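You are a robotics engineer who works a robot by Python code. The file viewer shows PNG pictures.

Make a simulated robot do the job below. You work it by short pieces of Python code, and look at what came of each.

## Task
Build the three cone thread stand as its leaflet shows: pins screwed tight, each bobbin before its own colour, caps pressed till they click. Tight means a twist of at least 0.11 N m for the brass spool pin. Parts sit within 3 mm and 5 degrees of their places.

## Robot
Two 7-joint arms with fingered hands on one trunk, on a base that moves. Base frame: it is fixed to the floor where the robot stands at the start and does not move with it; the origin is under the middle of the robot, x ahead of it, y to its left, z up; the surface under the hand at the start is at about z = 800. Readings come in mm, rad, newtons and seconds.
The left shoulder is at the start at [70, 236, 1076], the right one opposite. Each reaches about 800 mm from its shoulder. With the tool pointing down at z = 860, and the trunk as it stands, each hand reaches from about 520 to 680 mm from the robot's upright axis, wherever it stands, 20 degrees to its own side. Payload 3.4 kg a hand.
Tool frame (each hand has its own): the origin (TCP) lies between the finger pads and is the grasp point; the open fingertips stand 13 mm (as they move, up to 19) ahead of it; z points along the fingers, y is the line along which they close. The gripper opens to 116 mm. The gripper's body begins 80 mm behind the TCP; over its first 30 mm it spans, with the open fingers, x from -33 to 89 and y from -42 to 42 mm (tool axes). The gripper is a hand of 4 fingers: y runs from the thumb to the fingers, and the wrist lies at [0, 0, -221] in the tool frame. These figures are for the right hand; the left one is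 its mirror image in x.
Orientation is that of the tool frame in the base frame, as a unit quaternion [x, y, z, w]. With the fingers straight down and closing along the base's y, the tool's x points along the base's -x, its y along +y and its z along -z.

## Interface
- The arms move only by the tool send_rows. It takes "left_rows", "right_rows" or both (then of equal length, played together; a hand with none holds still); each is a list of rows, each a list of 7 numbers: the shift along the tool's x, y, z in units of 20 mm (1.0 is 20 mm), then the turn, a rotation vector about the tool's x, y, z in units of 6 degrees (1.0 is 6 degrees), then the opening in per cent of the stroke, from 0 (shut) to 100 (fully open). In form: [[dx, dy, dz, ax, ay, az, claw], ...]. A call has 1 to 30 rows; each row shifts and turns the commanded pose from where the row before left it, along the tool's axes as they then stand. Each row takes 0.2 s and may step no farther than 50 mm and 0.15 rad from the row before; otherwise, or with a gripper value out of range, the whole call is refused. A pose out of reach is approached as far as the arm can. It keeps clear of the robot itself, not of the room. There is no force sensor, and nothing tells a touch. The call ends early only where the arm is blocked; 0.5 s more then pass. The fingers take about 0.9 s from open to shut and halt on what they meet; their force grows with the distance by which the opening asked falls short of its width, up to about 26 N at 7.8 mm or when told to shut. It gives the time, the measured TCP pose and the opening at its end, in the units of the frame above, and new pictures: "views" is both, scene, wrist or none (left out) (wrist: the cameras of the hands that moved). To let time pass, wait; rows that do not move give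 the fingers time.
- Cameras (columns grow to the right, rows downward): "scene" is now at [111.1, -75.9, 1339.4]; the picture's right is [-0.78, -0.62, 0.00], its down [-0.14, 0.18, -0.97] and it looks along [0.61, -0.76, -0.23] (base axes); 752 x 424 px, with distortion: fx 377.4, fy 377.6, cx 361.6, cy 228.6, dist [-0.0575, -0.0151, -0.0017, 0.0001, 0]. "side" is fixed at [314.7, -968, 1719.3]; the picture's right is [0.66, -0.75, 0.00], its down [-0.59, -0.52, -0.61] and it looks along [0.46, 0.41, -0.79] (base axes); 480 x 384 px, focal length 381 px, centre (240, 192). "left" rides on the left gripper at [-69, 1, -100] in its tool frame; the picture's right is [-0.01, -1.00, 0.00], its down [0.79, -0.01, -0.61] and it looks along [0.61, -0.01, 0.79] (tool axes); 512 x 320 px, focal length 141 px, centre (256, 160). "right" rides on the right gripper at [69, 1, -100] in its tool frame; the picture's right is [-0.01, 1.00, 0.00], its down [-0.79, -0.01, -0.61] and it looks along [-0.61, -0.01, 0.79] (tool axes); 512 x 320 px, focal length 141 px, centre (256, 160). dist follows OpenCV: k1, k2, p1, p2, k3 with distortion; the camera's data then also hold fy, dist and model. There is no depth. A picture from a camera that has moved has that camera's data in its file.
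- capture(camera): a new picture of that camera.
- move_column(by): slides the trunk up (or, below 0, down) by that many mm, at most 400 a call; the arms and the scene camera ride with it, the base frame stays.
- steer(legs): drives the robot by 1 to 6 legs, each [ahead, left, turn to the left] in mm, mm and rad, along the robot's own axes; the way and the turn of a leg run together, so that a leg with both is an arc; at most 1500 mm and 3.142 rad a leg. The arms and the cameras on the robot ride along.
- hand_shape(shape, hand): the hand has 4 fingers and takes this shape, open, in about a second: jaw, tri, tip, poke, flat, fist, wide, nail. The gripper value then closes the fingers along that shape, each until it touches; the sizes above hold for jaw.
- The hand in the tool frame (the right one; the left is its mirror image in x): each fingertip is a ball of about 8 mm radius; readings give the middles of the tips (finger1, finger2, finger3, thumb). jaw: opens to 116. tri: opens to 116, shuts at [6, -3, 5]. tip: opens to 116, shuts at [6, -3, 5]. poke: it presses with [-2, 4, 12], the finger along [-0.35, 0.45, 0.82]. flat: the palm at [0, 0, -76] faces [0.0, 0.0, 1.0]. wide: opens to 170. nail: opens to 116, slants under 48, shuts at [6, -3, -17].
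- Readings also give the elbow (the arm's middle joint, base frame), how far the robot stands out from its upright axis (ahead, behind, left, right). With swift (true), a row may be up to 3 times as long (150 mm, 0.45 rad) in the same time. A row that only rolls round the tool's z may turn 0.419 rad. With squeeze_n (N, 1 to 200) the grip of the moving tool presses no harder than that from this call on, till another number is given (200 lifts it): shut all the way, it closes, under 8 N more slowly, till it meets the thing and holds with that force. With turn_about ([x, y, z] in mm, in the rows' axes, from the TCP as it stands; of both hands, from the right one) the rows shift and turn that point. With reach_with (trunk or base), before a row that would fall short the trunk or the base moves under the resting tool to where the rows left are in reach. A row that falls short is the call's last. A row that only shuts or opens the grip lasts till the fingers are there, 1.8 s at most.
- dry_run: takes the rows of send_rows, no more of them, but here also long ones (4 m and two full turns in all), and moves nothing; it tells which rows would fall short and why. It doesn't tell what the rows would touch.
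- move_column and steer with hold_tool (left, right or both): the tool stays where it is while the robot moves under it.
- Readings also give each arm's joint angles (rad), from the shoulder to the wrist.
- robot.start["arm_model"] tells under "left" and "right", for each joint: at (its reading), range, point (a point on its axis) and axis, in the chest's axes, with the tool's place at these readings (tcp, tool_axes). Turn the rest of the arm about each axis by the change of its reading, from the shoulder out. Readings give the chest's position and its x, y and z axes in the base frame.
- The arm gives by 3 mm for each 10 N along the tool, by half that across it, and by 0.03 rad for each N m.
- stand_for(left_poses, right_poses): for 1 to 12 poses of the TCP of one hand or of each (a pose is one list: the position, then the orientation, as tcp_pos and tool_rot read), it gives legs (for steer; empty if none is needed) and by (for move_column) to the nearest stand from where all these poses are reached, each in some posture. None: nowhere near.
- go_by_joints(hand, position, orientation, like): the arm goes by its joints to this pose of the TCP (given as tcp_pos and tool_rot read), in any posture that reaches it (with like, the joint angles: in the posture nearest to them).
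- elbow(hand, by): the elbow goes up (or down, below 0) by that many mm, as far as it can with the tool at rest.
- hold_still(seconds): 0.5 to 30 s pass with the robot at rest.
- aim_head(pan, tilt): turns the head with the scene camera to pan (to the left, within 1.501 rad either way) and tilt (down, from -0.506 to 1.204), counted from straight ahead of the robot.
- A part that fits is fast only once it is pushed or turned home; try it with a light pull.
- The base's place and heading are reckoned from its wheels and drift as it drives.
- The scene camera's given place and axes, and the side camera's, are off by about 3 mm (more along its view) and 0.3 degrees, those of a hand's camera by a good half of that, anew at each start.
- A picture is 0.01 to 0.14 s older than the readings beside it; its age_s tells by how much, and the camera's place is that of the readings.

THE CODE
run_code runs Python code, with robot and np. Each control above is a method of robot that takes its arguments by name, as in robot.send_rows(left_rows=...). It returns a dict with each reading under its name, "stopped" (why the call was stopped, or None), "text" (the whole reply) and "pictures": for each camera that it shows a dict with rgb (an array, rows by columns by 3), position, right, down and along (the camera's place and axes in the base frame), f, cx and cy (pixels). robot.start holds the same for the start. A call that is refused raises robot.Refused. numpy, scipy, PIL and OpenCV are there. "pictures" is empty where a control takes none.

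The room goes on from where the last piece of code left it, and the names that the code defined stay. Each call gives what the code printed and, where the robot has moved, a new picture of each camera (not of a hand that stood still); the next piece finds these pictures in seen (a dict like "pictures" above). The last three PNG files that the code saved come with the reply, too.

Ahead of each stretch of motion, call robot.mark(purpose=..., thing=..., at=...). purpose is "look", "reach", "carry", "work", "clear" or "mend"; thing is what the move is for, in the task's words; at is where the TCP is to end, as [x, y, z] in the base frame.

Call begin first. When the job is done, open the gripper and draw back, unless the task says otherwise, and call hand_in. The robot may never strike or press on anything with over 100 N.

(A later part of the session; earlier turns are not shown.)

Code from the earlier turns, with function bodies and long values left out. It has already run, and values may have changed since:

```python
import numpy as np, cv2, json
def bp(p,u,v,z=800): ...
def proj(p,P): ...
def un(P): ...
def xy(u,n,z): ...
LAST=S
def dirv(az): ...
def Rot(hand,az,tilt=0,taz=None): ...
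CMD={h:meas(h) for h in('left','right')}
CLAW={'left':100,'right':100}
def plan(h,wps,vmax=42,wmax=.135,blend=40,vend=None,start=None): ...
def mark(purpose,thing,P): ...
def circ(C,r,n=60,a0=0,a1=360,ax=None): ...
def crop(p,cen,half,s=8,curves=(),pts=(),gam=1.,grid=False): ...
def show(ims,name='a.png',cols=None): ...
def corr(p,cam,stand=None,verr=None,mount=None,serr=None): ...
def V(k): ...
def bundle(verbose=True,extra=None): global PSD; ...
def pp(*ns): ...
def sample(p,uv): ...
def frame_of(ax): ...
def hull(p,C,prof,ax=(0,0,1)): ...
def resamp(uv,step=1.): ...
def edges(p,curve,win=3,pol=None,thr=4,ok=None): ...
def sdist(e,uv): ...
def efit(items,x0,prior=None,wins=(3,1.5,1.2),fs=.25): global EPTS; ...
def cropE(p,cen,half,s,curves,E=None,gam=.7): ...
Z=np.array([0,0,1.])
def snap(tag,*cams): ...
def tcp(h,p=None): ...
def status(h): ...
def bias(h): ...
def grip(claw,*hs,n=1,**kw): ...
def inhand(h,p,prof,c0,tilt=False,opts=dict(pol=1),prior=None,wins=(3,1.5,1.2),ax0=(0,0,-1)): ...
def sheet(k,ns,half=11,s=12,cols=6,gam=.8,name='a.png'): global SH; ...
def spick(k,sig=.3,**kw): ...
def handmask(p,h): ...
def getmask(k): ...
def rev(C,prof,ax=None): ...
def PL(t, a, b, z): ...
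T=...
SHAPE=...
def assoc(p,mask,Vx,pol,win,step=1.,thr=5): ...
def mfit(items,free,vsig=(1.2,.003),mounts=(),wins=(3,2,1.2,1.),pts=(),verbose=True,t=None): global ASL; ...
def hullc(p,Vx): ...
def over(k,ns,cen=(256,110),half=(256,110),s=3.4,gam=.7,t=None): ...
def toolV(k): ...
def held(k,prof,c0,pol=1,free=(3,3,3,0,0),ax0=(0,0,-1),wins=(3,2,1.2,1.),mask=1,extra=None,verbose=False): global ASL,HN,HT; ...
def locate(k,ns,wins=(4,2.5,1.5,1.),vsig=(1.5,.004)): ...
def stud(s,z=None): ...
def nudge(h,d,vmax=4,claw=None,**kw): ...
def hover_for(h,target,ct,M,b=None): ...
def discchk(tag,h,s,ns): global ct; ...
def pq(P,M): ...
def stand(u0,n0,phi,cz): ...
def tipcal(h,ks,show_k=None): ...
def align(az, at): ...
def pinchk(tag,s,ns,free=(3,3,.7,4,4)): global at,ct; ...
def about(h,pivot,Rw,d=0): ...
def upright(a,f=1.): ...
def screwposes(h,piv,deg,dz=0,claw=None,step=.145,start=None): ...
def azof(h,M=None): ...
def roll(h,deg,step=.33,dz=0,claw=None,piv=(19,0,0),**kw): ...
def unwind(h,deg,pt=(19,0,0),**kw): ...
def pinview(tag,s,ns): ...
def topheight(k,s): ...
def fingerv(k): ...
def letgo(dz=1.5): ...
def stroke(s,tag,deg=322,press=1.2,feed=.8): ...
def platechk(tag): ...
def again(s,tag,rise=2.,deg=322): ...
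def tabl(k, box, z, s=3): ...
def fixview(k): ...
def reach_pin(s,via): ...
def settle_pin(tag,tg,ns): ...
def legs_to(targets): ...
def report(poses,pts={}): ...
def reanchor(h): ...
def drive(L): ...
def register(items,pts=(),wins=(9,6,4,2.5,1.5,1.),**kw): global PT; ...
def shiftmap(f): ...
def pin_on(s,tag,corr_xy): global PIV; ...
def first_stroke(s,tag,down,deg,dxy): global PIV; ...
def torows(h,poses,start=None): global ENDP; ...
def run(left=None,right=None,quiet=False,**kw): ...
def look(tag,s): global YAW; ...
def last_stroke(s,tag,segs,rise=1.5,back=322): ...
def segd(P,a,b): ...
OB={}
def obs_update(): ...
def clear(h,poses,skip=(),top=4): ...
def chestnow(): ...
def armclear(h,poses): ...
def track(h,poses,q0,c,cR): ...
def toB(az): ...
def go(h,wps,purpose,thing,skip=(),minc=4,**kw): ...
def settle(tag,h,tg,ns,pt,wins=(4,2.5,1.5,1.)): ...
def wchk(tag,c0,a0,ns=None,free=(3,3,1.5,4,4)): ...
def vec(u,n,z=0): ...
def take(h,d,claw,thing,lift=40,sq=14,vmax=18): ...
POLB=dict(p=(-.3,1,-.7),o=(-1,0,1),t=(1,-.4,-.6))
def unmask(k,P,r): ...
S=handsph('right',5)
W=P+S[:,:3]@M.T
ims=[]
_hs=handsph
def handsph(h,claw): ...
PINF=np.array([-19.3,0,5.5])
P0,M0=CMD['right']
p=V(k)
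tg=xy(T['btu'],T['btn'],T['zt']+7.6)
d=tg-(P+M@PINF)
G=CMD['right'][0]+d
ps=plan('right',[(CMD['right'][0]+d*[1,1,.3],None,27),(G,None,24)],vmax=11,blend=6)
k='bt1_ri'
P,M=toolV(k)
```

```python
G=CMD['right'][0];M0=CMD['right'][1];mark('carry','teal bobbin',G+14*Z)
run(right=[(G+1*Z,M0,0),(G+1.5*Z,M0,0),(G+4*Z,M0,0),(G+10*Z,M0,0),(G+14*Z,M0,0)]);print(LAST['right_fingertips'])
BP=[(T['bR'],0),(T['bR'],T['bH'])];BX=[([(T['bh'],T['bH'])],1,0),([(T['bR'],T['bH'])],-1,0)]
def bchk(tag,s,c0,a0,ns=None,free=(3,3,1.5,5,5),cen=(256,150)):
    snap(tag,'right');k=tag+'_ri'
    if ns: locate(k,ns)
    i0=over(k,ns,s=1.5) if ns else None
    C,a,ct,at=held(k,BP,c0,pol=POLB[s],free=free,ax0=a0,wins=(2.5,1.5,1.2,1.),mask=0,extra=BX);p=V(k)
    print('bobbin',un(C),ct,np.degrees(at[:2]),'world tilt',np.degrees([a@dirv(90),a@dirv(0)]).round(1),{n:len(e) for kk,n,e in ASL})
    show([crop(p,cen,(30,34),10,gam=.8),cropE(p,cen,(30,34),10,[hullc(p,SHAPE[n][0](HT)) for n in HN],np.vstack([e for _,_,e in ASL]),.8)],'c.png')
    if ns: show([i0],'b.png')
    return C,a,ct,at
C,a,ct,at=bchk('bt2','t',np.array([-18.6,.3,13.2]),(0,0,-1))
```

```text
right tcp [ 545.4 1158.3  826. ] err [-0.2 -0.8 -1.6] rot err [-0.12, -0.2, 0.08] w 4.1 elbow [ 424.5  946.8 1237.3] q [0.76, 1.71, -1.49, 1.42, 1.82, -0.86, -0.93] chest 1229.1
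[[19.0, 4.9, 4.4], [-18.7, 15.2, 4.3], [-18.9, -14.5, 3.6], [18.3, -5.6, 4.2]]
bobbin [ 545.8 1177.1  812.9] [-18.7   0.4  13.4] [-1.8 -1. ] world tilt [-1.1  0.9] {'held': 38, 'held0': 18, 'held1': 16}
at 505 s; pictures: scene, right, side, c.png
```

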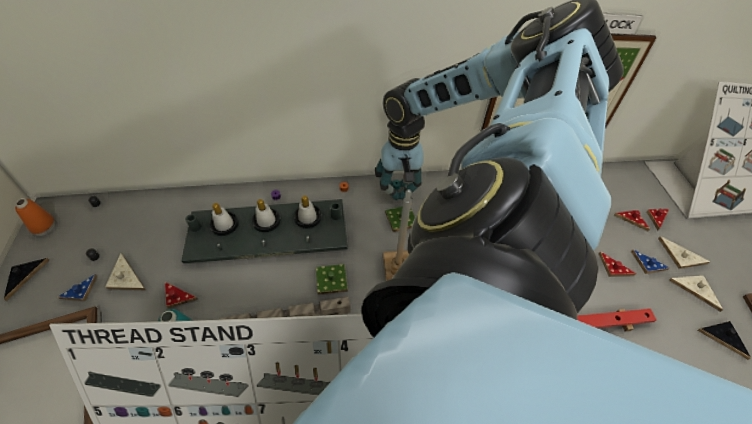

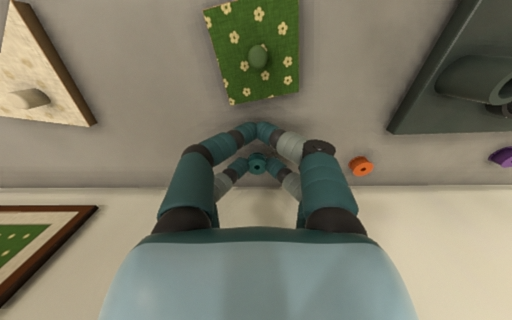

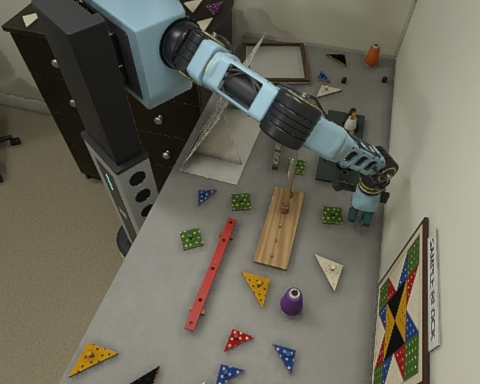

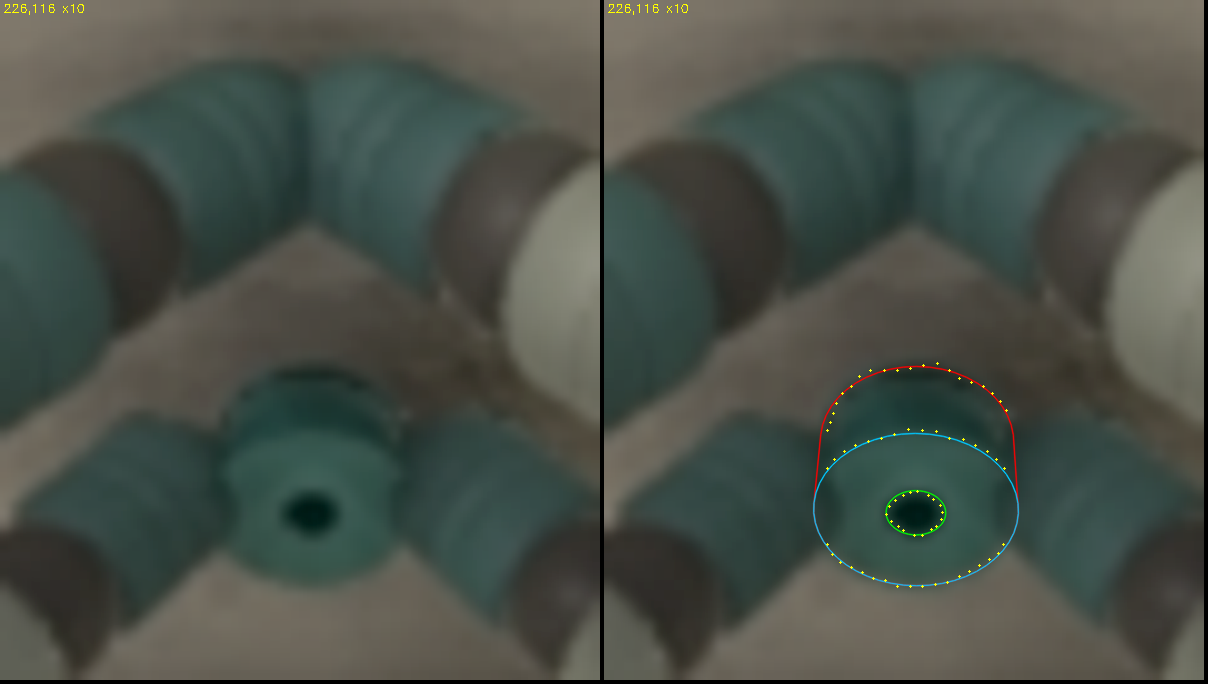

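```python
def peg(s,z=None): return PL(T,('ABC'.index(s)-1)*T['sp'],-T['gn'],T['gH'] if z is None else z)
at=np.array([-.012,-.008,-1.]);at/=np.linalg.norm(at)
M=align(180,at);G=peg('B')+5*Z-M@ct+vec(.8,1.6);P0=CMD['right'][0]
go('right',[(P0+vec(15,-15,55),None,0),(xy(700,1050,905),M,0),(G+vec(-20,0,35),M,0),(G+14*Z,M,0),(G,None,0)],'carry','teal bobbin',blend=30,vmax=34)
NB=['plate','pegA','pegC','sockC','sockA']
C,a,ct2,at2=bchk('bt3','t',ct,at,NB,free=(2,2,.7,3,3));print('to go',un(peg('B')-C),LAST['right_fingertips'])
```

```text
14 rows
 clear [('wall', (24.6, 0, [-42.0, 13.0, -117.0])), ('pinA', (33.8, 8, [-19.0, 8.0, 5.0])), ('wB', (37.1, 13, [-19.0, 8.0, 5.0])), ('wA', (40.6, 8, [-19.0, 8.0, 5.0]))]
 arm [('rod1', (57, 13, 9)), ('rod2', (69, 13, 7)), ('leaf', (91, 13, 2))] max ik err 0.0 end q [0.9, 1.15, -1.23, 1.68, 1.27, -1.33, -0.04] elbow [ 542.4  975.5 1153. ]
every row is in reach
right tcp [ 829.  1017.5  845.7] err [-1.8 -1.3 -1.9] rot err [-0.1, -0.13, 0.2] w 4.1 elbow [ 537.5  975.1 1153.9] q [0.87, 1.16, -1.21, 1.7, 1.25, -1.32, -0.03] chest 1230.3
 locate bt3_ri [-0.5 -1.5  2. ] [-0.19, 0.12, 0.14] {'plate': 143}
bobbin [ 828.6 1035.4  835.1] [-19.1   0.4  13.1] [ 0.2 -0.3] world tilt [ 0.2 -1.2] {'held': 27, 'held0': 18, 'held1': 33}
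to go [ 1.7  0.6 -5.5] [[19.0, 4.9, 4.4], [-18.7, 15.2, 4.3], [-18.9, -14.5, 3.6], [18.3, -5.6, 4.2]]
at 508 s; pictures: scene, right, side, c.png, b.png
```

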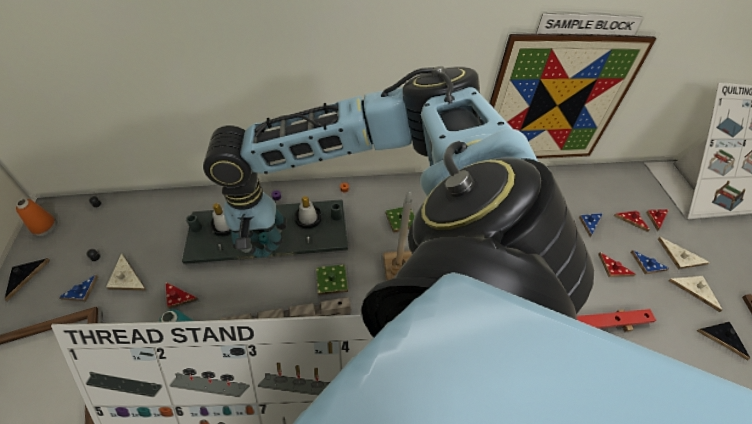

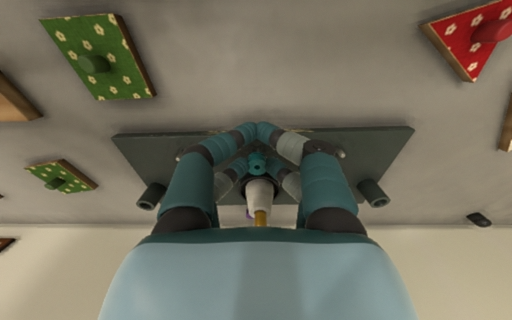

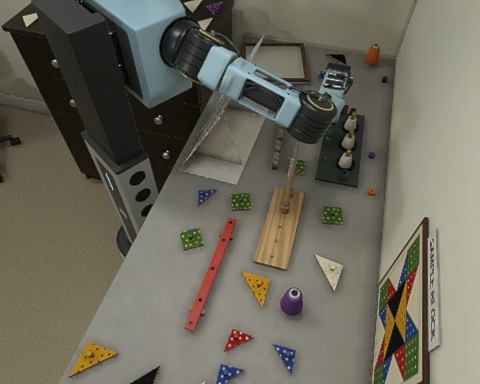

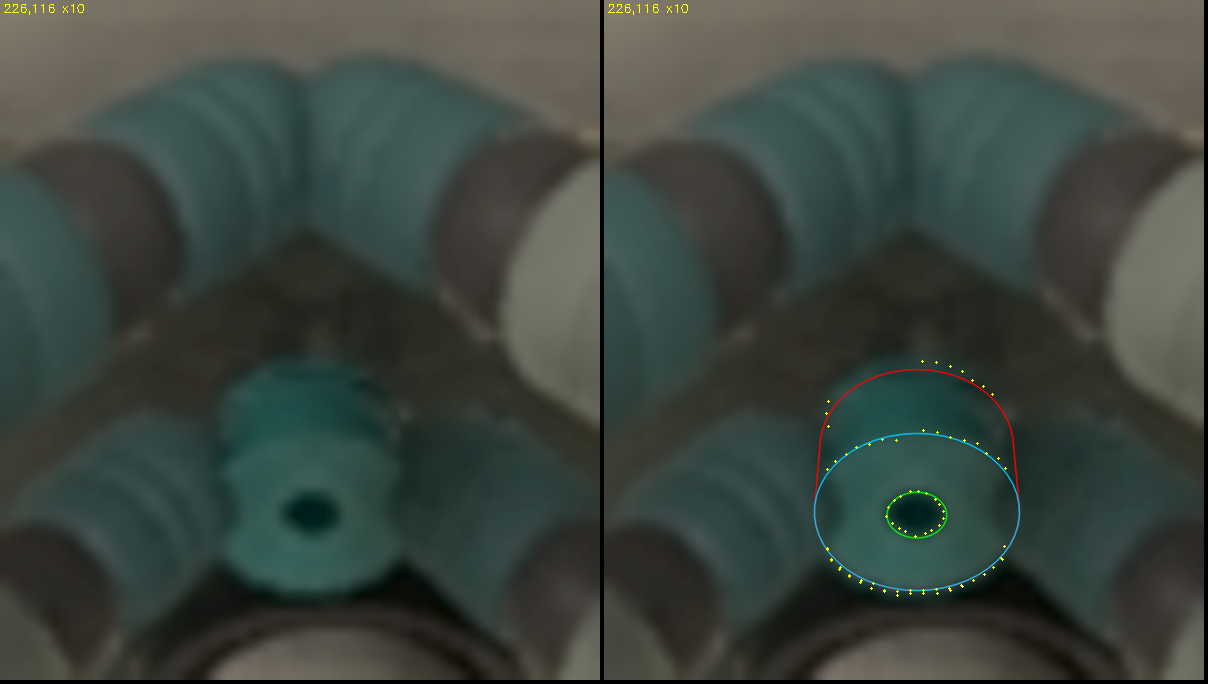

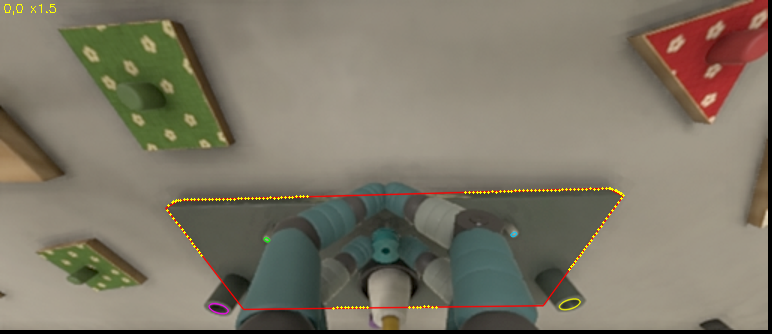

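```python
def onpeg(s,col,tag,dd,gap,ns=NB,cen=(256,150)):
    global C,a
    P0=CMD['right'][0];mark('carry',{'t':'teal','p':'purple','o':'orange'}[col]+' bobbin',P0+dd-(gap+16)*Z)
    run(right=plan('right',[(P0+dd-(gap-3.5)*Z,None,0),(P0+dd-(gap+5)*Z,None,0)],vmax=3.5,blend=1),quiet=True)
    C,a,c2,a2=bchk(tag+'a',col,ct,at,ns,free=(2,2,1.5,4,4),cen=cen);togo=un(peg(s,T['pH'])-C);print('to go',togo)
    if togo[2]<-13.3 or np.hypot(*togo[:2])>1.8: print('NOT ON');return False
    run(right=plan('right',[(CMD['right'][0]+vec(togo[0]*.4,togo[1]*.4,togo[2]+.2),None,0)],vmax=5))
    C,a,c2,a2=bchk(tag+'b',col,ct,at,ns,free=(2,2,1.5,4,4),cen=cen);print('to go',un(peg(s,T['pH'])-C));return True
onpeg('B','t','bt4',vec(1.5,.8),5.4)
```

```text
locate bt4a_ri [-0.8 -2.4  1.5] [-0.03, 0.1, 0.05] {'plate': 153, 'sockC': 6}
bobbin [ 830.9 1034.9  826.1] [-18.3   0.2  12.8] [-2.2 -0.1] world tilt [0.3 1.2] {'held': 27, 'held0': 18, 'held1': 34}
to go [ -0.5   1.1 -12.4]
right tcp [ 830.8 1017.7  827.4] err [-1.2 -2.3  2.4] rot err [-0.27, -0.25, 0.11] w 4.1 elbow [ 542.3  977.9 1142.3] q [0.84, 1.13, -1.22, 1.65, 1.23, -1.28, -0.04] chest 1231.7
 locate bt4b_ri [-0.5 -1.6  0.8] [-0.14, 0.0, 0.12] {'plate': 145, 'sockC': 11}
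bobbin [ 830.2 1034.5  816.5] [-18.   -0.1  12.3] [-0.8  0.6] world tilt [ 0.8 -0.2] {'held': 30, 'held0': 4, 'held1': 36}
to go [ 0.2  1.5 -2.8]
at 511 s; pictures: scene, right, side, c.png, b.png
```

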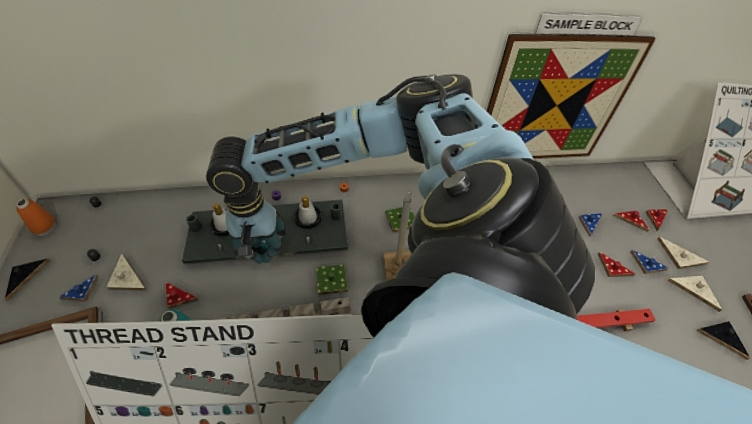

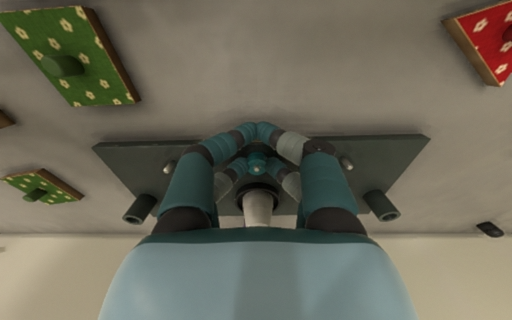

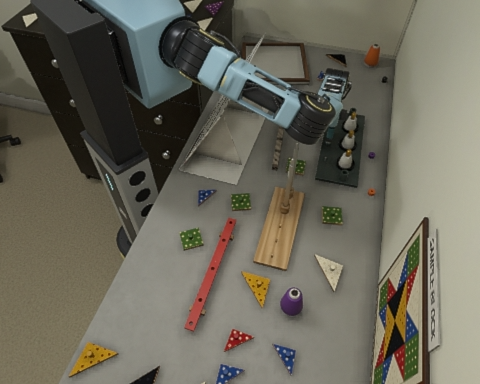

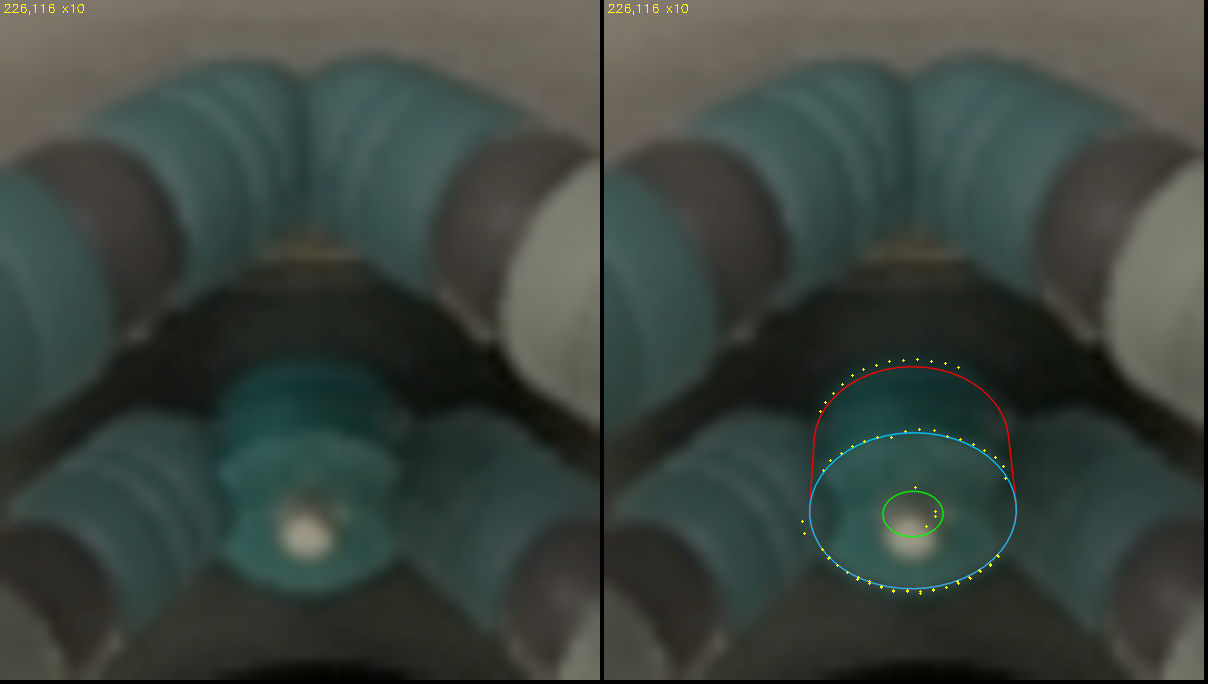

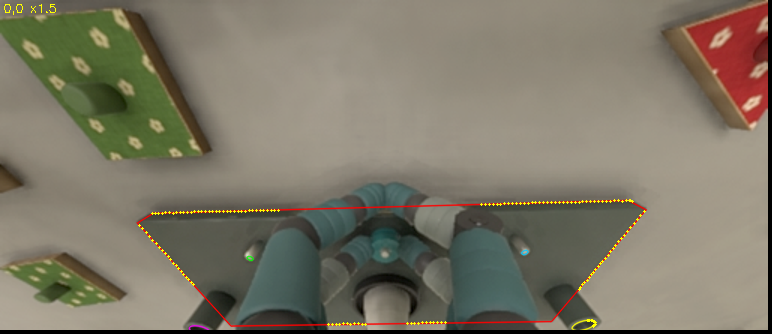

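```python
def discclear(h,P,M,c_):
    S=handsph(h,c_);W=P+S[:,:3]@M.T;o=[]
    for s in 'ABC':
        c0=stud(s,0);r=np.hypot(*(W-c0)[:,:2].T)-28.6;z=W[:,2]-c0[2]-22.1
        o.append((np.where((r>0)&(z>0),np.hypot(r,z),np.maximum(r,z))-S[:,3]).min())
    return round(min(o),1)
PINB=np.array([18.2,.3,5.5])
for az in (100,115,130,145,215,230,245,260):
    M=Rot('right',az,15);G=peg('A',T['pH']+7.6)-M@PINB;print(az,'disc',discclear('right',G,M,22),end=' ');clear('right',[(G,M,22),(G,M,5)],top=2)
for az,tl in((180,15),(180,13),(186,15)):
    M=Rot('right',az,tl);G=xy(T['bpu'],T['bpn'],T['zt']+7.6)-M@PINB;print('pick',az,tl,end=' ');clear('right',[(G,M,24),(G,M,5)],top=3)
```

```text
100 disc 3.5  clear [('pinA', (2.3, 0, [-19.0, 51.0, -48.0])), ('wA', (3.9, 0, [19.0, 41.0, -30.0]))]
115 disc 4.9  clear [('pinA', (-5.5, 0, [-19.0, 46.0, -39.0])), ('wA', (-0.6, 0, [-19.0, 36.0, -22.0]))]
130 disc -0.0  clear [('wA', (-5.1, 0, [-19.0, 31.0, -13.0])), ('pinA', (-2.5, 0, [-19.0, 46.0, -39.0]))]
145 disc -0.0  clear [('wA', (-4.8, 0, [-19.0, 31.0, -13.0])), ('pinA', (4.6, 0, [-19.0, 31.0, -13.0]))]
215 disc -0.0  clear [('wA', (-4.4, 0, [-19.0, -26.0, -4.0])), ('pinA', (5.4, 0, [-19.0, -31.0, -13.0]))]
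230 disc -0.0  clear [('wA', (-6.2, 0, [-19.0, -31.0, -13.0])), ('pinA', (-1.6, 0, [-19.0, -41.0, -30.0]))]
245 disc 3.1  clear [('pinA', (-6.7, 0, [-19.0, -46.0, -39.0])), ('wA', (-2.4, 0, [-19.0, -36.0, -22.0]))]
260 disc 3.5  clear [('pinA', (0.1, 0, [-19.0, -51.0, -48.0])), ('wA', (5.1, 0, [19.0, -41.0, -30.0]))]
pick 180 15  clear [('wall', (8.4, 1, [-19.0, 11.0, 5.0])), ('pinB', (12.9, 0, [74.0, 9.0, -105.0])), ('wB', (28.7, 1, [74.0, 9.0, -105.0]))]
pick 180 13  clear [('wall', (8.0, 0, [-19.0, 22.0, 5.0])), ('pinB', (15.8, 1, [74.0, 9.0, -105.0])), ('wB', (31.5, 0, [74.0, 9.0, -105.0]))]
pick 186 15  clear [('wall', (6.2, 0, [-19.0, -22.0, 5.0])), ('pinB', (15.5, 0, [74.0, 9.0, -105.0])), ('wB', (30.2, 1, [74.0, 9.0, -105.0]))]
at 511 s; pictures: none, as the robot has not moved
```

```python
P0,M0=CMD['right'];mark('clear','teal bobbin',P0+60*Z)
run(right=[(P0+1*Z,M0,20),(P0+3*Z,M0,25)],quiet=True)
M=Rot('right',180,14.5);tg=xy(T['bpu'],T['bpn'],T['zt']+7.6);G=tg-M@PINB+vec(.5,0)
go('right',[(P0+88*Z,None,26),(xy(818,1120,912),Rot('right',180,9),26),(G+vec(0,-8,75),M,26),(G+vec(0,-2,24),None,26)],'reach','purple bobbin',blend=30,vmax=36,minc=3)
snap('bp0','right');k='bp0_ri';mfit({k:['bp','bph','plate','sockA','sockC','bo','boh']},dict(bpu=.5,bpn=.5),vsig=(1.5,.003),wins=(4,2.5,1.5,1));P,M=toolV(k);p=V(k)
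tg=xy(T['bpu'],T['bpn'],T['zt']+7.6);d=tg-(P+M@PINB);print(M.T@d,un(d))
show([over(k,['bp','bph','plate','bo'],s=2),over(k,['bp','bph'],(256,130),(45,36),6)],'c.png')
```

```text
11 rows
 clear [('wall', (10.3, 10, [-19.0, 23.0, 5.0])), ('pinB', (21.5, 5, [19.0, 23.0, 5.0])), ('wB', (36.6, 5, [19.0, 23.0, 5.0])), ('pinA', (48.2, 6, [19.0, -28.0, -4.0]))]
 arm [('rod1', (52, 0, 9)), ('rod2', (66, 0, 7)), ('leaf', (89, 10, 2))] max ik err 0.0 end q [0.96, 1.03, -1.19, 1.12, 1.12, -1.18, -0.43] elbow [ 577.   974.6 1145. ]
every row is in reach
right tcp [ 818.4 1194.5  843.7] err [ 0.8 -0.6  0.8] rot err [-0.17, 0.05, 0.25] w 29.8 elbow [ 569.4  977.3 1150. ] q [0.96, 1.05, -1.2, 1.15, 1.13, -1.19, -0.4] chest 1229.9
med 0.193 n 344 bpu=817.20±0.31 bpn=1181.09±0.14
  verr bp0_ri [-0.7 -2.   1.5] [-0.27, 0.13, 0.02]
[ 2.3 -0.5 26.9] [ -0.5   4.6 -26.6]
at 515 s; pictures: scene, right, side, c.png
```

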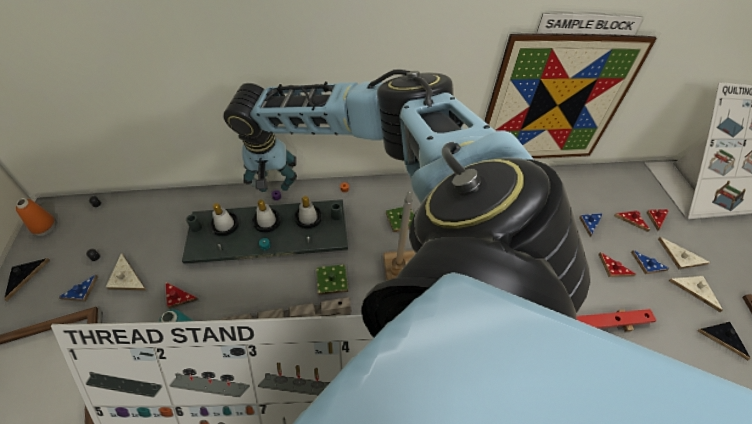

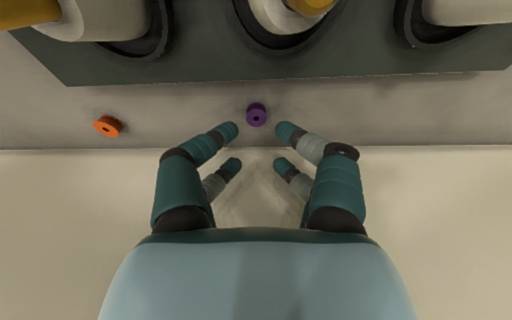

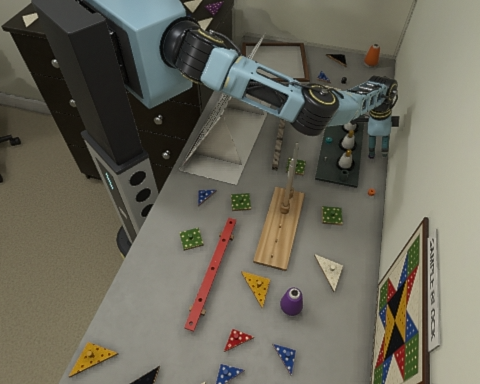

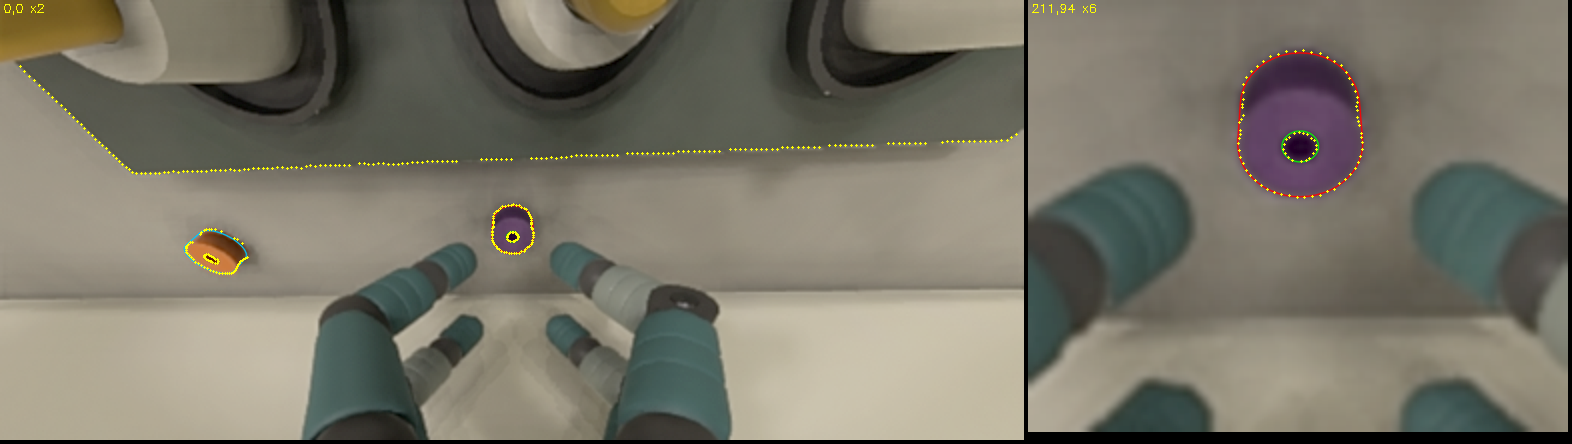

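```python
def pinch_up(d,thing,lift=14,sq=12,away=0):
    G=CMD['right'][0]+d;mark('reach',thing,G)
    ps=plan('right',[(CMD['right'][0]+d*[1,1,.45],None,CLAW['right']),(G,None,24)],vmax=11,blend=6);M0=ps[-1][1]
    run(right=ps+[(G,M0,0)]*3,squeeze_n=sq);print(LAST['right_fingertips'])
    mark('carry',thing,G+lift*Z);w_=vec(0,-away)
    run(right=[(G+.7*Z,M0,0),(G+1.4*Z,M0,0),(G+4*Z+.2*w_,M0,0),(G+10*Z+.7*w_,M0,0),(G+lift*Z+w_,M0,0)]);print(LAST['right_fingertips'])
Mg=M.copy();pinch_up(d+.2*Z,'purple bobbin',away=3)
at0=Mg.T@Z;C,a,ct,at=bchk('bp1','p',PINB-7.9*at0,at0,cen=(256,130),free=(2,2,.8,5,5))
```

```text
right tcp [ 816.2 1199.2  819.5] err [-0.8 -0.4  3.2] rot err [0.18, 0.13, 0.08] w 10.9 elbow [ 586.8  973.7 1132.3] q [0.93, 0.98, -1.2, 1.04, 1.13, -1.13, -0.45] chest 1230.1
[[18.7, 17.2, 3.8], [-19.2, 8.1, 4.7], [-18.7, -6.9, 4.9], [17.6, -17.6, 4.7]]
right tcp [ 816.3 1196.2  828.6] err [-0.6 -0.4 -1.8] rot err [-0.15, 0.07, 0.17] w 9.5 elbow [ 575.6  973.  1139.6] q [0.93, 1.02, -1.19, 1.1, 1.12, -1.15, -0.42] chest 1229.6
[[18.9, 15.7, 4.2], [-19.3, 7.0, 4.4], [-19.0, -5.6, 5.5], [19.3, -14.7, 5.0]]
bobbin [ 817.9 1178.7  810.7] [21.4  1.4 13. ] [-15.2  -2.3] world tilt [-2.5  1. ] {'held': 36, 'held0': 22, 'held1': 15}
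at 519 s; pictures: scene, right, side, c.png
```

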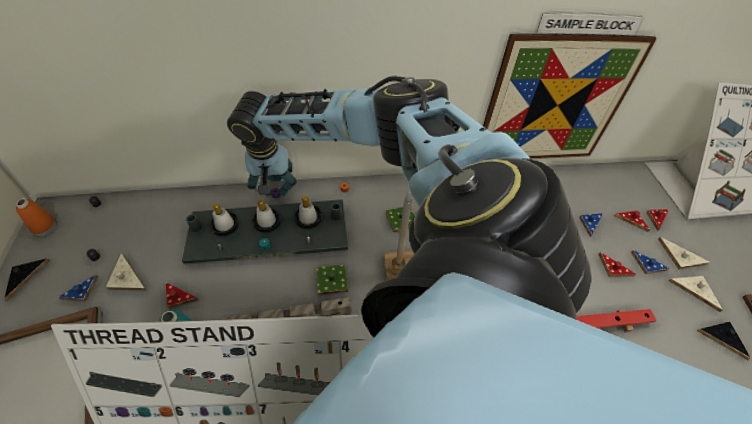

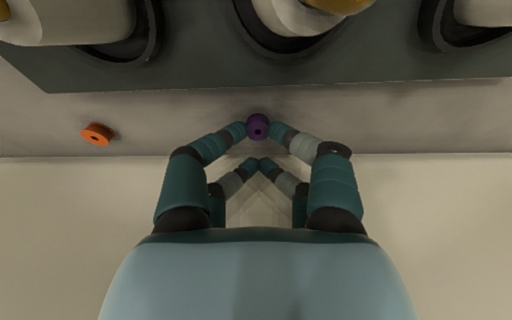

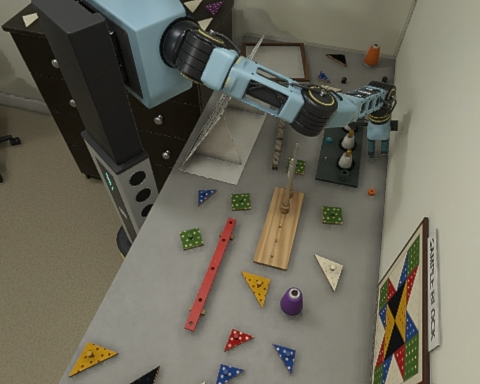

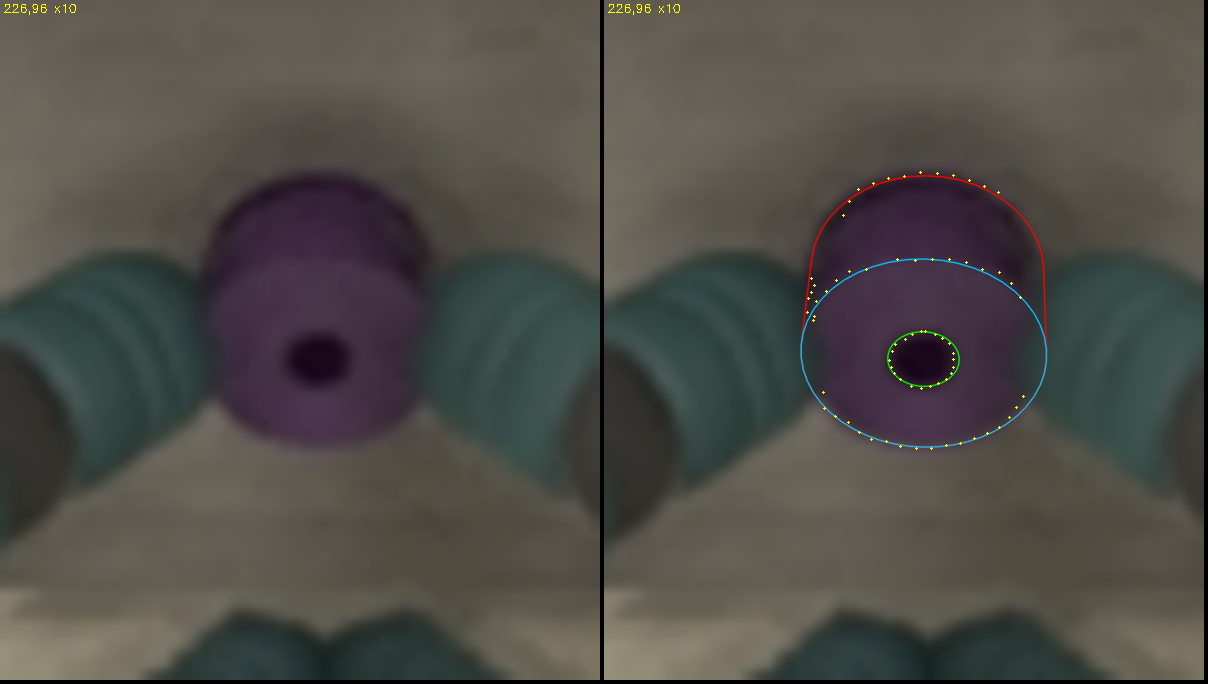

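```python
at=np.array([-.258,-.015,-.966]);at/=np.linalg.norm(at)
M=align(35,at);G=peg('A')+5*Z-M@ct+vec(.8,1.5,1);P0=CMD['right'][0]
print(discclear('right',G-21*Z,M,24));clear('right',[(G-21*Z,M,24),(G-21*Z,M,5)])
go('right',[(P0+vec(0,-12,80),None,0),(xy(790,1110,925),align(130,at),0),(G+vec(0,0,62),M,0),(G,None,0)],'carry','purple bobbin',blend=30,vmax=32)
NB=['plate','pegC','sockC','sockA','holdB','holdC']
C,a,ct2,at2=bchk('bp2','p',ct,at,NB,free=(2,2,.7,3,3),cen=(256,130));print('to go',un(peg('A')-C),LAST['right_fingertips'])
```

```text
13.6
 clear [('wA', (16.3, 1, [19.0, 35.0, -30.0])), ('pinA', (19.4, 1, [19.0, 42.0, -62.0])), ('sockA', (25.8, 0, [19.0, 46.0, -39.0])), ('pinB', (38.0, 0, [74.0, -9.0, -105.0]))]
26 rows
 clear [('wall', (10.5, 0, [-19.0, -8.0, 5.0])), ('pinA', (24.8, 25, [19.0, 40.0, -39.0])), ('wA', (25.0, 25, [19.0, 27.0, -22.0])), ('pinB', (35.7, 8, [19.0, 8.0, 5.0]))]
 arm [('rod1', (58, 0, 9)), ('rod2', (72, 0, 7)), ('leaf', (89, 0, 2))] max ik err 0.0 end q [0.72, 1.33, -1.08, 1.64, 1.54, -1.44, 2.22] elbow [ 496.7  971.3 1171.2]
every row is in reach
right tcp [ 735.  1023.7  854.7] err [ 0.6 -1.1  1. ] rot err [0.09, -0.02, 0.12] w 10.3 elbow [ 492.3  974.2 1170.7] q [0.71, 1.34, -1.08, 1.65, 1.54, -1.44, 2.23] chest 1229.3
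 locate bp2_ri [-0.8  0.3  0.6] [0.16, -0.22, 0.21] {'plate': 130, 'sockA': 48}
bobbin [ 742.9 1038.4  837. ] [20.7  1.6 13.2] [-14.2  -3.3] world tilt [ 2.1 -0.9] {'held': 31, 'held0': 22, 'held1': 15}
to go [-0.2 -0.3 -7.4] [[18.9, 15.7, 4.2], [-18.9, 8.6, 3.9], [-18.8, -4.1, 4.5], [17.8, -15.4, 4.2]]
at 524 s; pictures: scene, right, side, c.png, b.png
```

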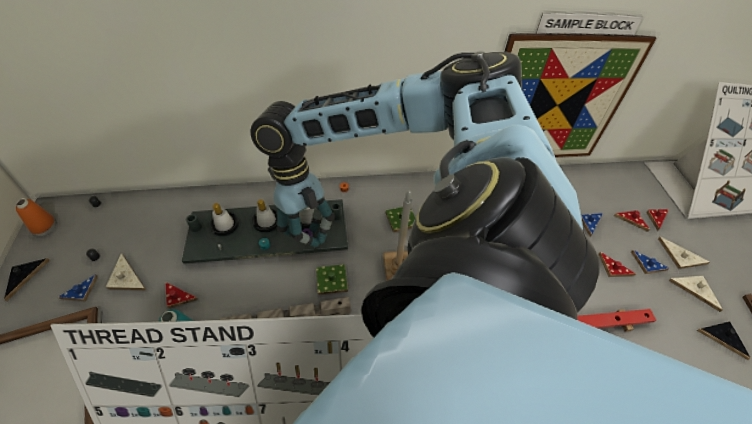

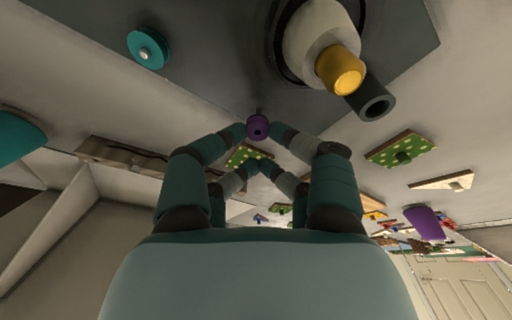

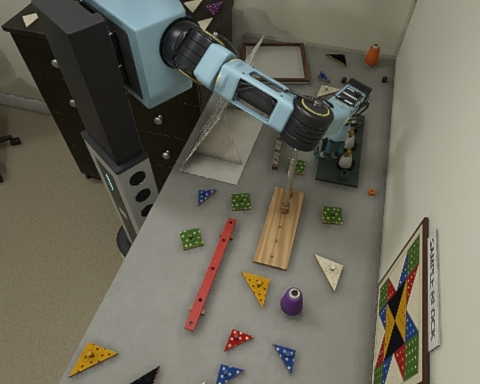

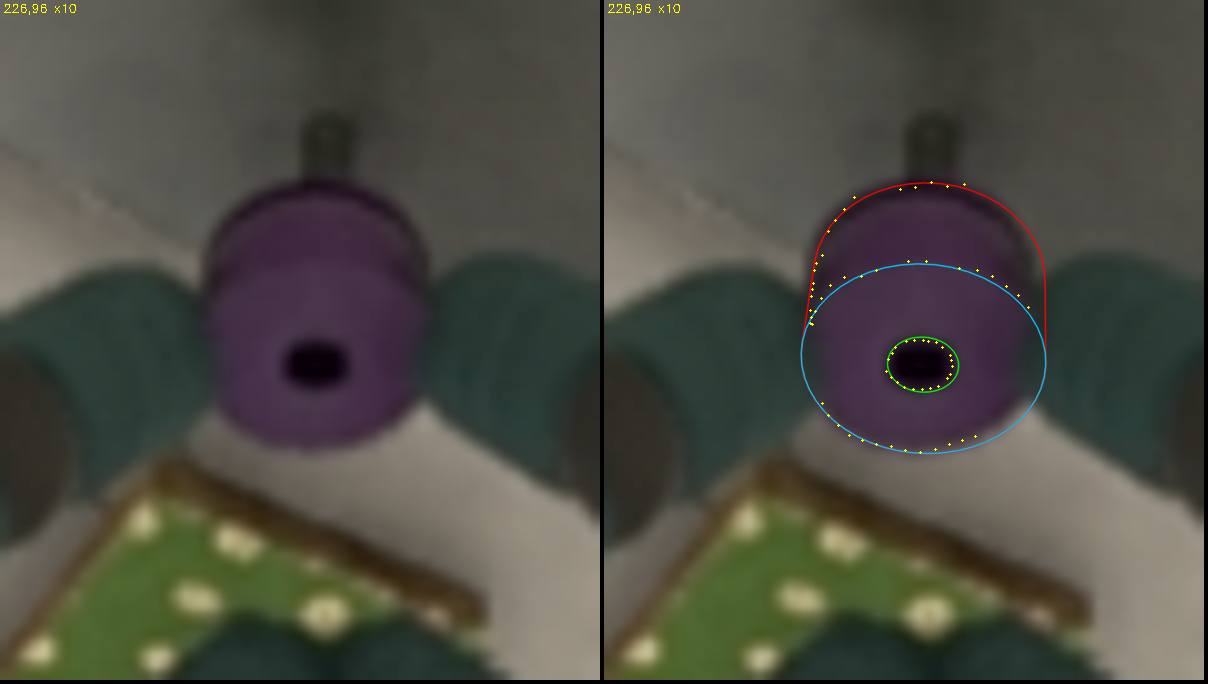

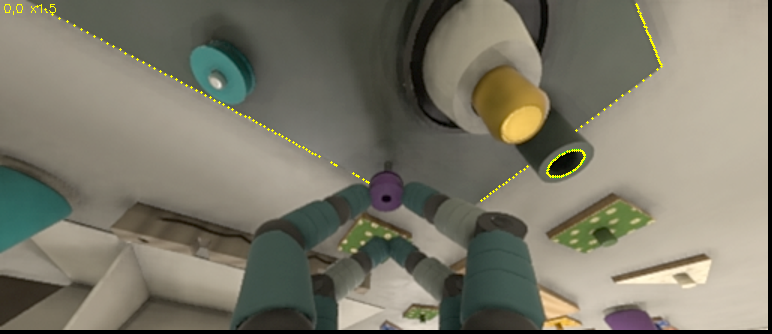

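```python
for s,col in zip('ABC','pto'):
    T['bz'+s]=T['pH'];T['bu'+s]=0.;T['bn'+s]=0.;i='ABC'.index(s)
    SHAPE['bob'+s]=(lambda t,i=i,s=s:rev(PL(t,(i-1)*t['sp']+t['bu'+s],-t['gn']+t['bn'+s],t['bz'+s]),[(t['bR'],0),(t['bR'],t['bH'])]),POLB[col])
k='bp2_ri';unmask(k,peg('B',20),32)
mfit({k:['plate','sockA','bobB','pegB']},dict(bzB=4,buB=.4,bnB=.4),vsig=(1.5,.004),wins=(3,2,1.2,1))
p=V(k);show([over(k,['bobB','pegB'],proj(p,peg('B',20)).ravel(),(30,30),10),cropE(p,(256,120),(30,30),10,[hullc(p,rev(peg('A',T['pH']),[(2.4,0),(2.4,15.9)]))],None,.7)],'c.png')
C,a,ct2,at2=held(k,BP,ct,pol=POLB['p'],free=(2,2,.7,2,2),ax0=at,wins=(2.5,1.5,1.2,1.),mask=0,extra=BX);print(ct2,'to go',un(peg('A')-C))
```

```text
med 0.103 n 259 bzB=14.50±0.41 buB=0.16±0.21 bnB=0.41±0.27
  verr bp2_ri [-0.7  0.3  0.5] [0.16, -0.19, 0.22]
[20.8  1.3 13.2] to go [-0.5 -0.2 -7.3]
at 524 s; pictures: c.png
```

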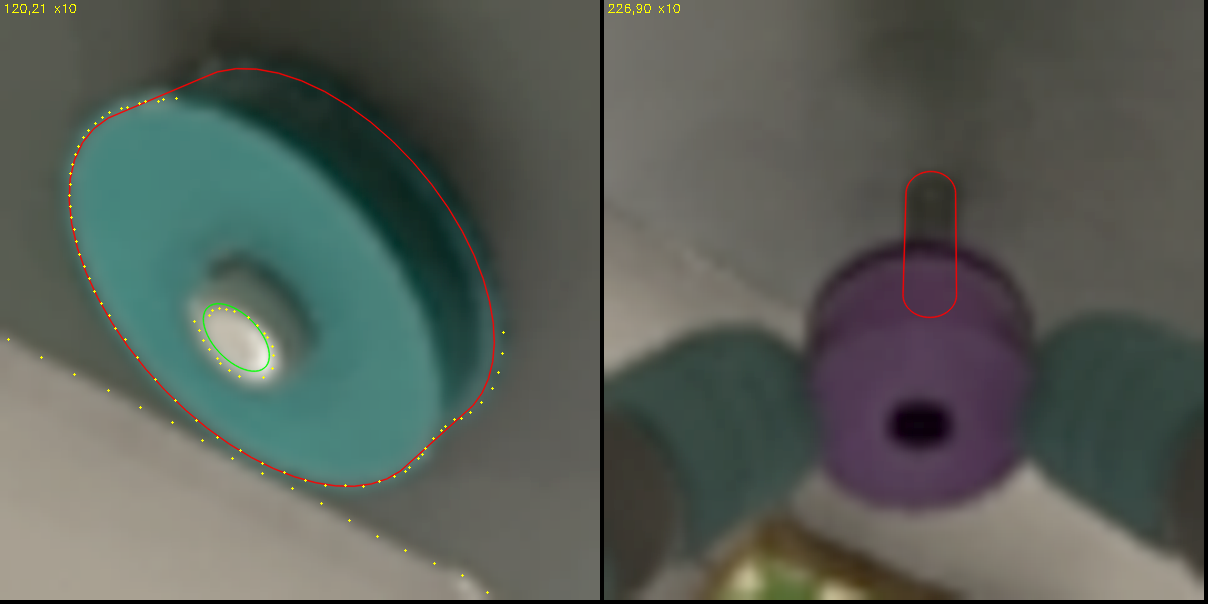

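```python
ct,at=ct2,at2
onpeg('A','p','bp3',vec(-.6,0),7.3,ns=['plate','sockA'],cen=(256,130))
```

```text
locate bp3a_ri [-1.4  0.9  1. ] [0.05, -0.2, 0.22] {'plate': 131, 'sockA': 48}
bobbin [ 742.3 1038.1  822.6] [21.   0.9 14. ] [-17.9  -2.2] world tilt [-1.1 -3.5] {'held': 21, 'held0': 21, 'held1': 19}
to go [ 0.3 -0.  -8.9]
right tcp [ 733.4 1023.   832.2] err [-0.7 -1.8 -0.5] rot err [0.1, -0.08, 0.11] w 9.1 elbow [ 500.2  969.1 1162. ] q [0.69, 1.3, -1.09, 1.61, 1.52, -1.4, 2.22] chest 1231.2
 locate bp3b_ri [0.4 0.5 2.6] [0.02, -0.26, 0.21] {'plate': 137, 'sockA': 48}
bobbin [ 742.7 1038.3  815.7] [21.2  1.5 13.8] [-15.5  -3.2] world tilt [ 1.2 -1.9] {'held': 20, 'held0': 3, 'held1': 19}
to go [-0.1 -0.2 -2. ]
at 528 s; pictures: scene, right, side, c.png, b.png
```

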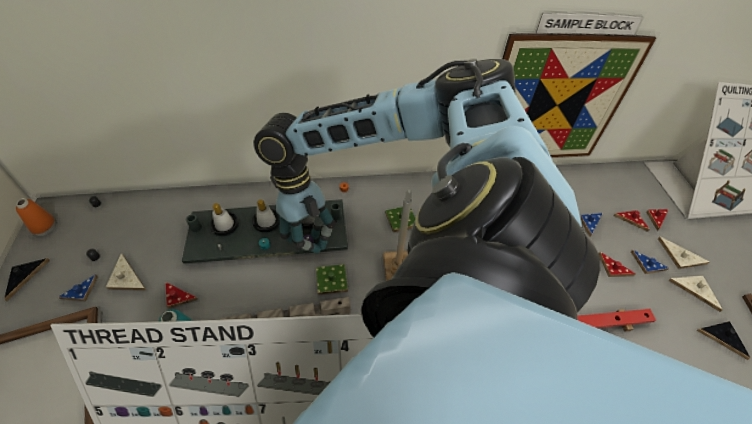

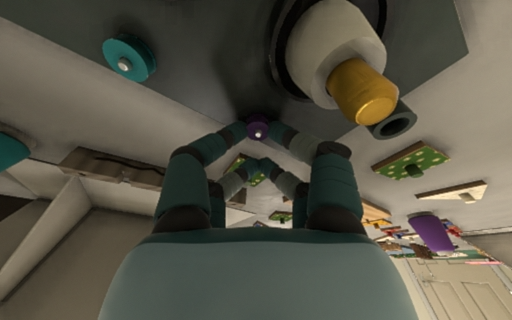

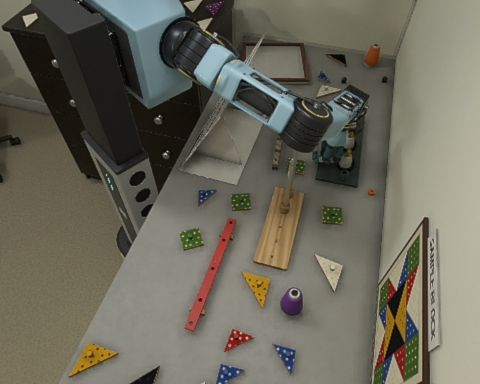

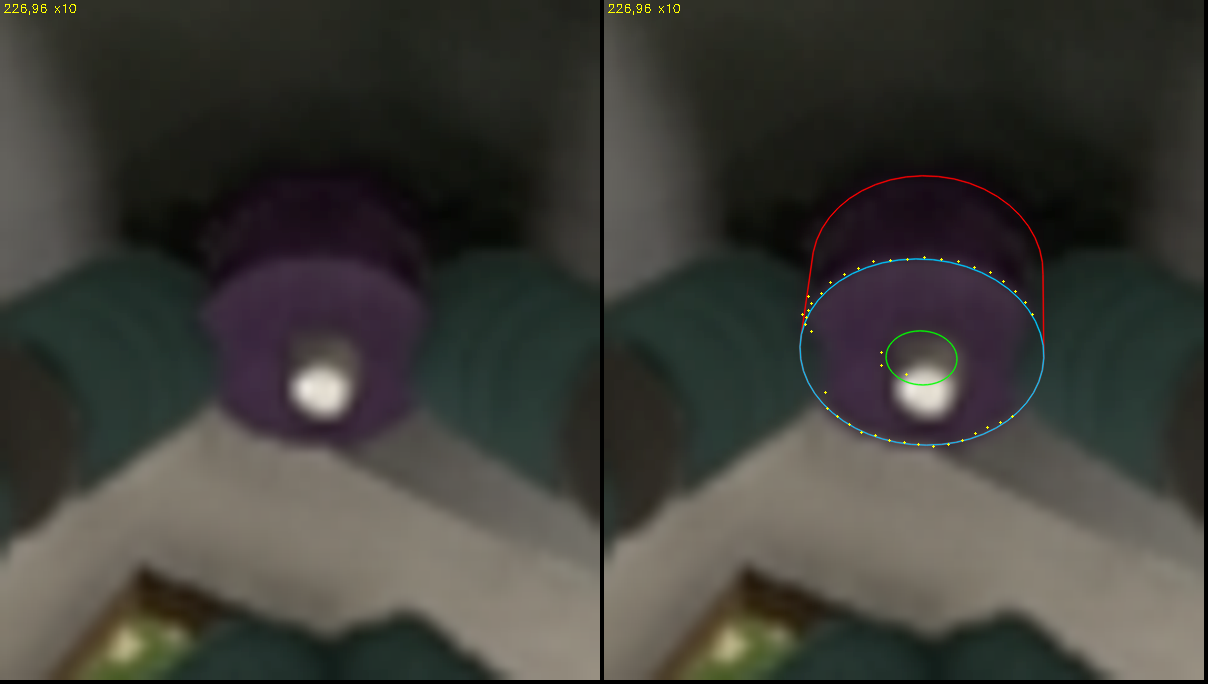

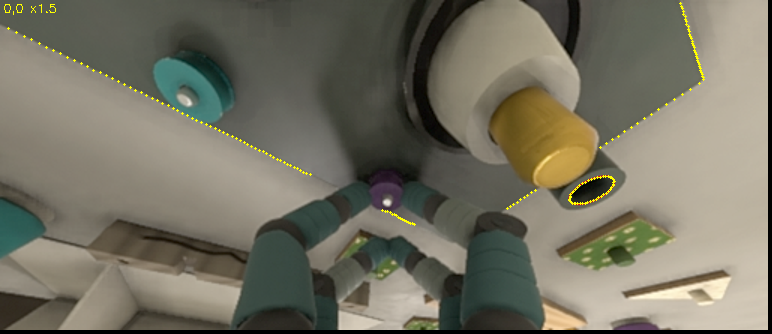

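```python
P0,M0=CMD['right'];mark('clear','purple bobbin',P0+60*Z)
run(right=[(P0,M0,20),(P0+2*Z,M0,25)],quiet=True)
M=Rot('right',171,3);tg=xy(T['bou'],T['bon'],T['zt']+8.2);G=tg-M@PINF+vec(.5,0)
go('right',[(P0+vec(0,0,72),None,25),(xy(680,1110,915),Rot('right',130,4),25),(G+vec(0,-10,70),M,25),(G+vec(0,-2,24),None,25)],'reach','orange bobbin',blend=30,vmax=36,minc=3)
snap('bo0','right');k='bo0_ri';mfit({k:['bo','boh','plate','sockA']},dict(bou=.7,bon=.7),vsig=(1.5,.003),wins=(4,2.5,1.5,1));P,M=toolV(k);p=V(k)
tg=xy(T['bou'],T['bon'],T['zt']+8.2);d=tg-(P+M@PINF);print(M.T@d,un(d));clear('right',[(P+d,M,24)])
show([over(k,['bo','boh','plate','sockA'],s=2),over(k,['bo','boh'],(256,150),(45,36),6)],'c.png')
print('near tips',[un(P+d+M@np.array([18.2,y,5.5])) for y in(-22,22,-6,6)],'plate corner',un(PL(T,-T['pL'],T['pB'],12)))
```

```text
23 rows
 clear [('wall', (12.3, 22, [-42.0, 13.0, -117.0])), ('wA', (22.3, 0, [19.0, 37.0, -22.0])), ('pinA', (24.7, 0, [19.0, 47.0, -39.0])), ('sockA', (33.2, 21, [19.0, 22.0, 5.0]))]
 arm [('rod1', (58, 0, 11)), ('rod2', (71, 0, 9)), ('leaf', (98, 0, 2))] max ik err 0.0 end q [0.68, 1.44, -1.12, 1.34, 1.52, -1.09, -0.5] elbow [ 473.1  965.4 1192.2]
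every row is in reach
right tcp [ 662.5 1170.   839.1] err [-2.2 -1.3  1.2] rot err [-0.05, 0.15, 0.01] w 29.8 elbow [ 466.8  962.  1192.9] q [0.61, 1.46, -1.05, 1.38, 1.52, -1.09, -0.49] chest 1229.2
med 0.13 n 206 bou=663.29±0.18 bon=1191.88±0.27
  verr bo0_ri [ 1.9 -1.1 -0.1] [-0.03, 0.04, 0.1]
[-2.   2.4 25.1] [  1.9   3.6 -25. ]
 clear [('wall', (10.7, 0, [-42.0, 13.0, -117.0])), ('wA', (35.9, 0, [19.0, 51.0, -48.0])), ('sockA', (36.1, 0, [19.0, 27.0, -4.0])), ('pinA', (43.5, 0, [19.0, 51.0, -48.0]))]
near tips [array([ 647.4, 1151.5,  807.7]), array([ 690.8, 1158.3,  807.7]), array([ 663.2, 1153.9,  807.7]), array([ 675. , 1155.8,  807.7])] plate corner [ 669.9 1148.9  813.3]
at 535 s; pictures: scene, right, side, c.png
```

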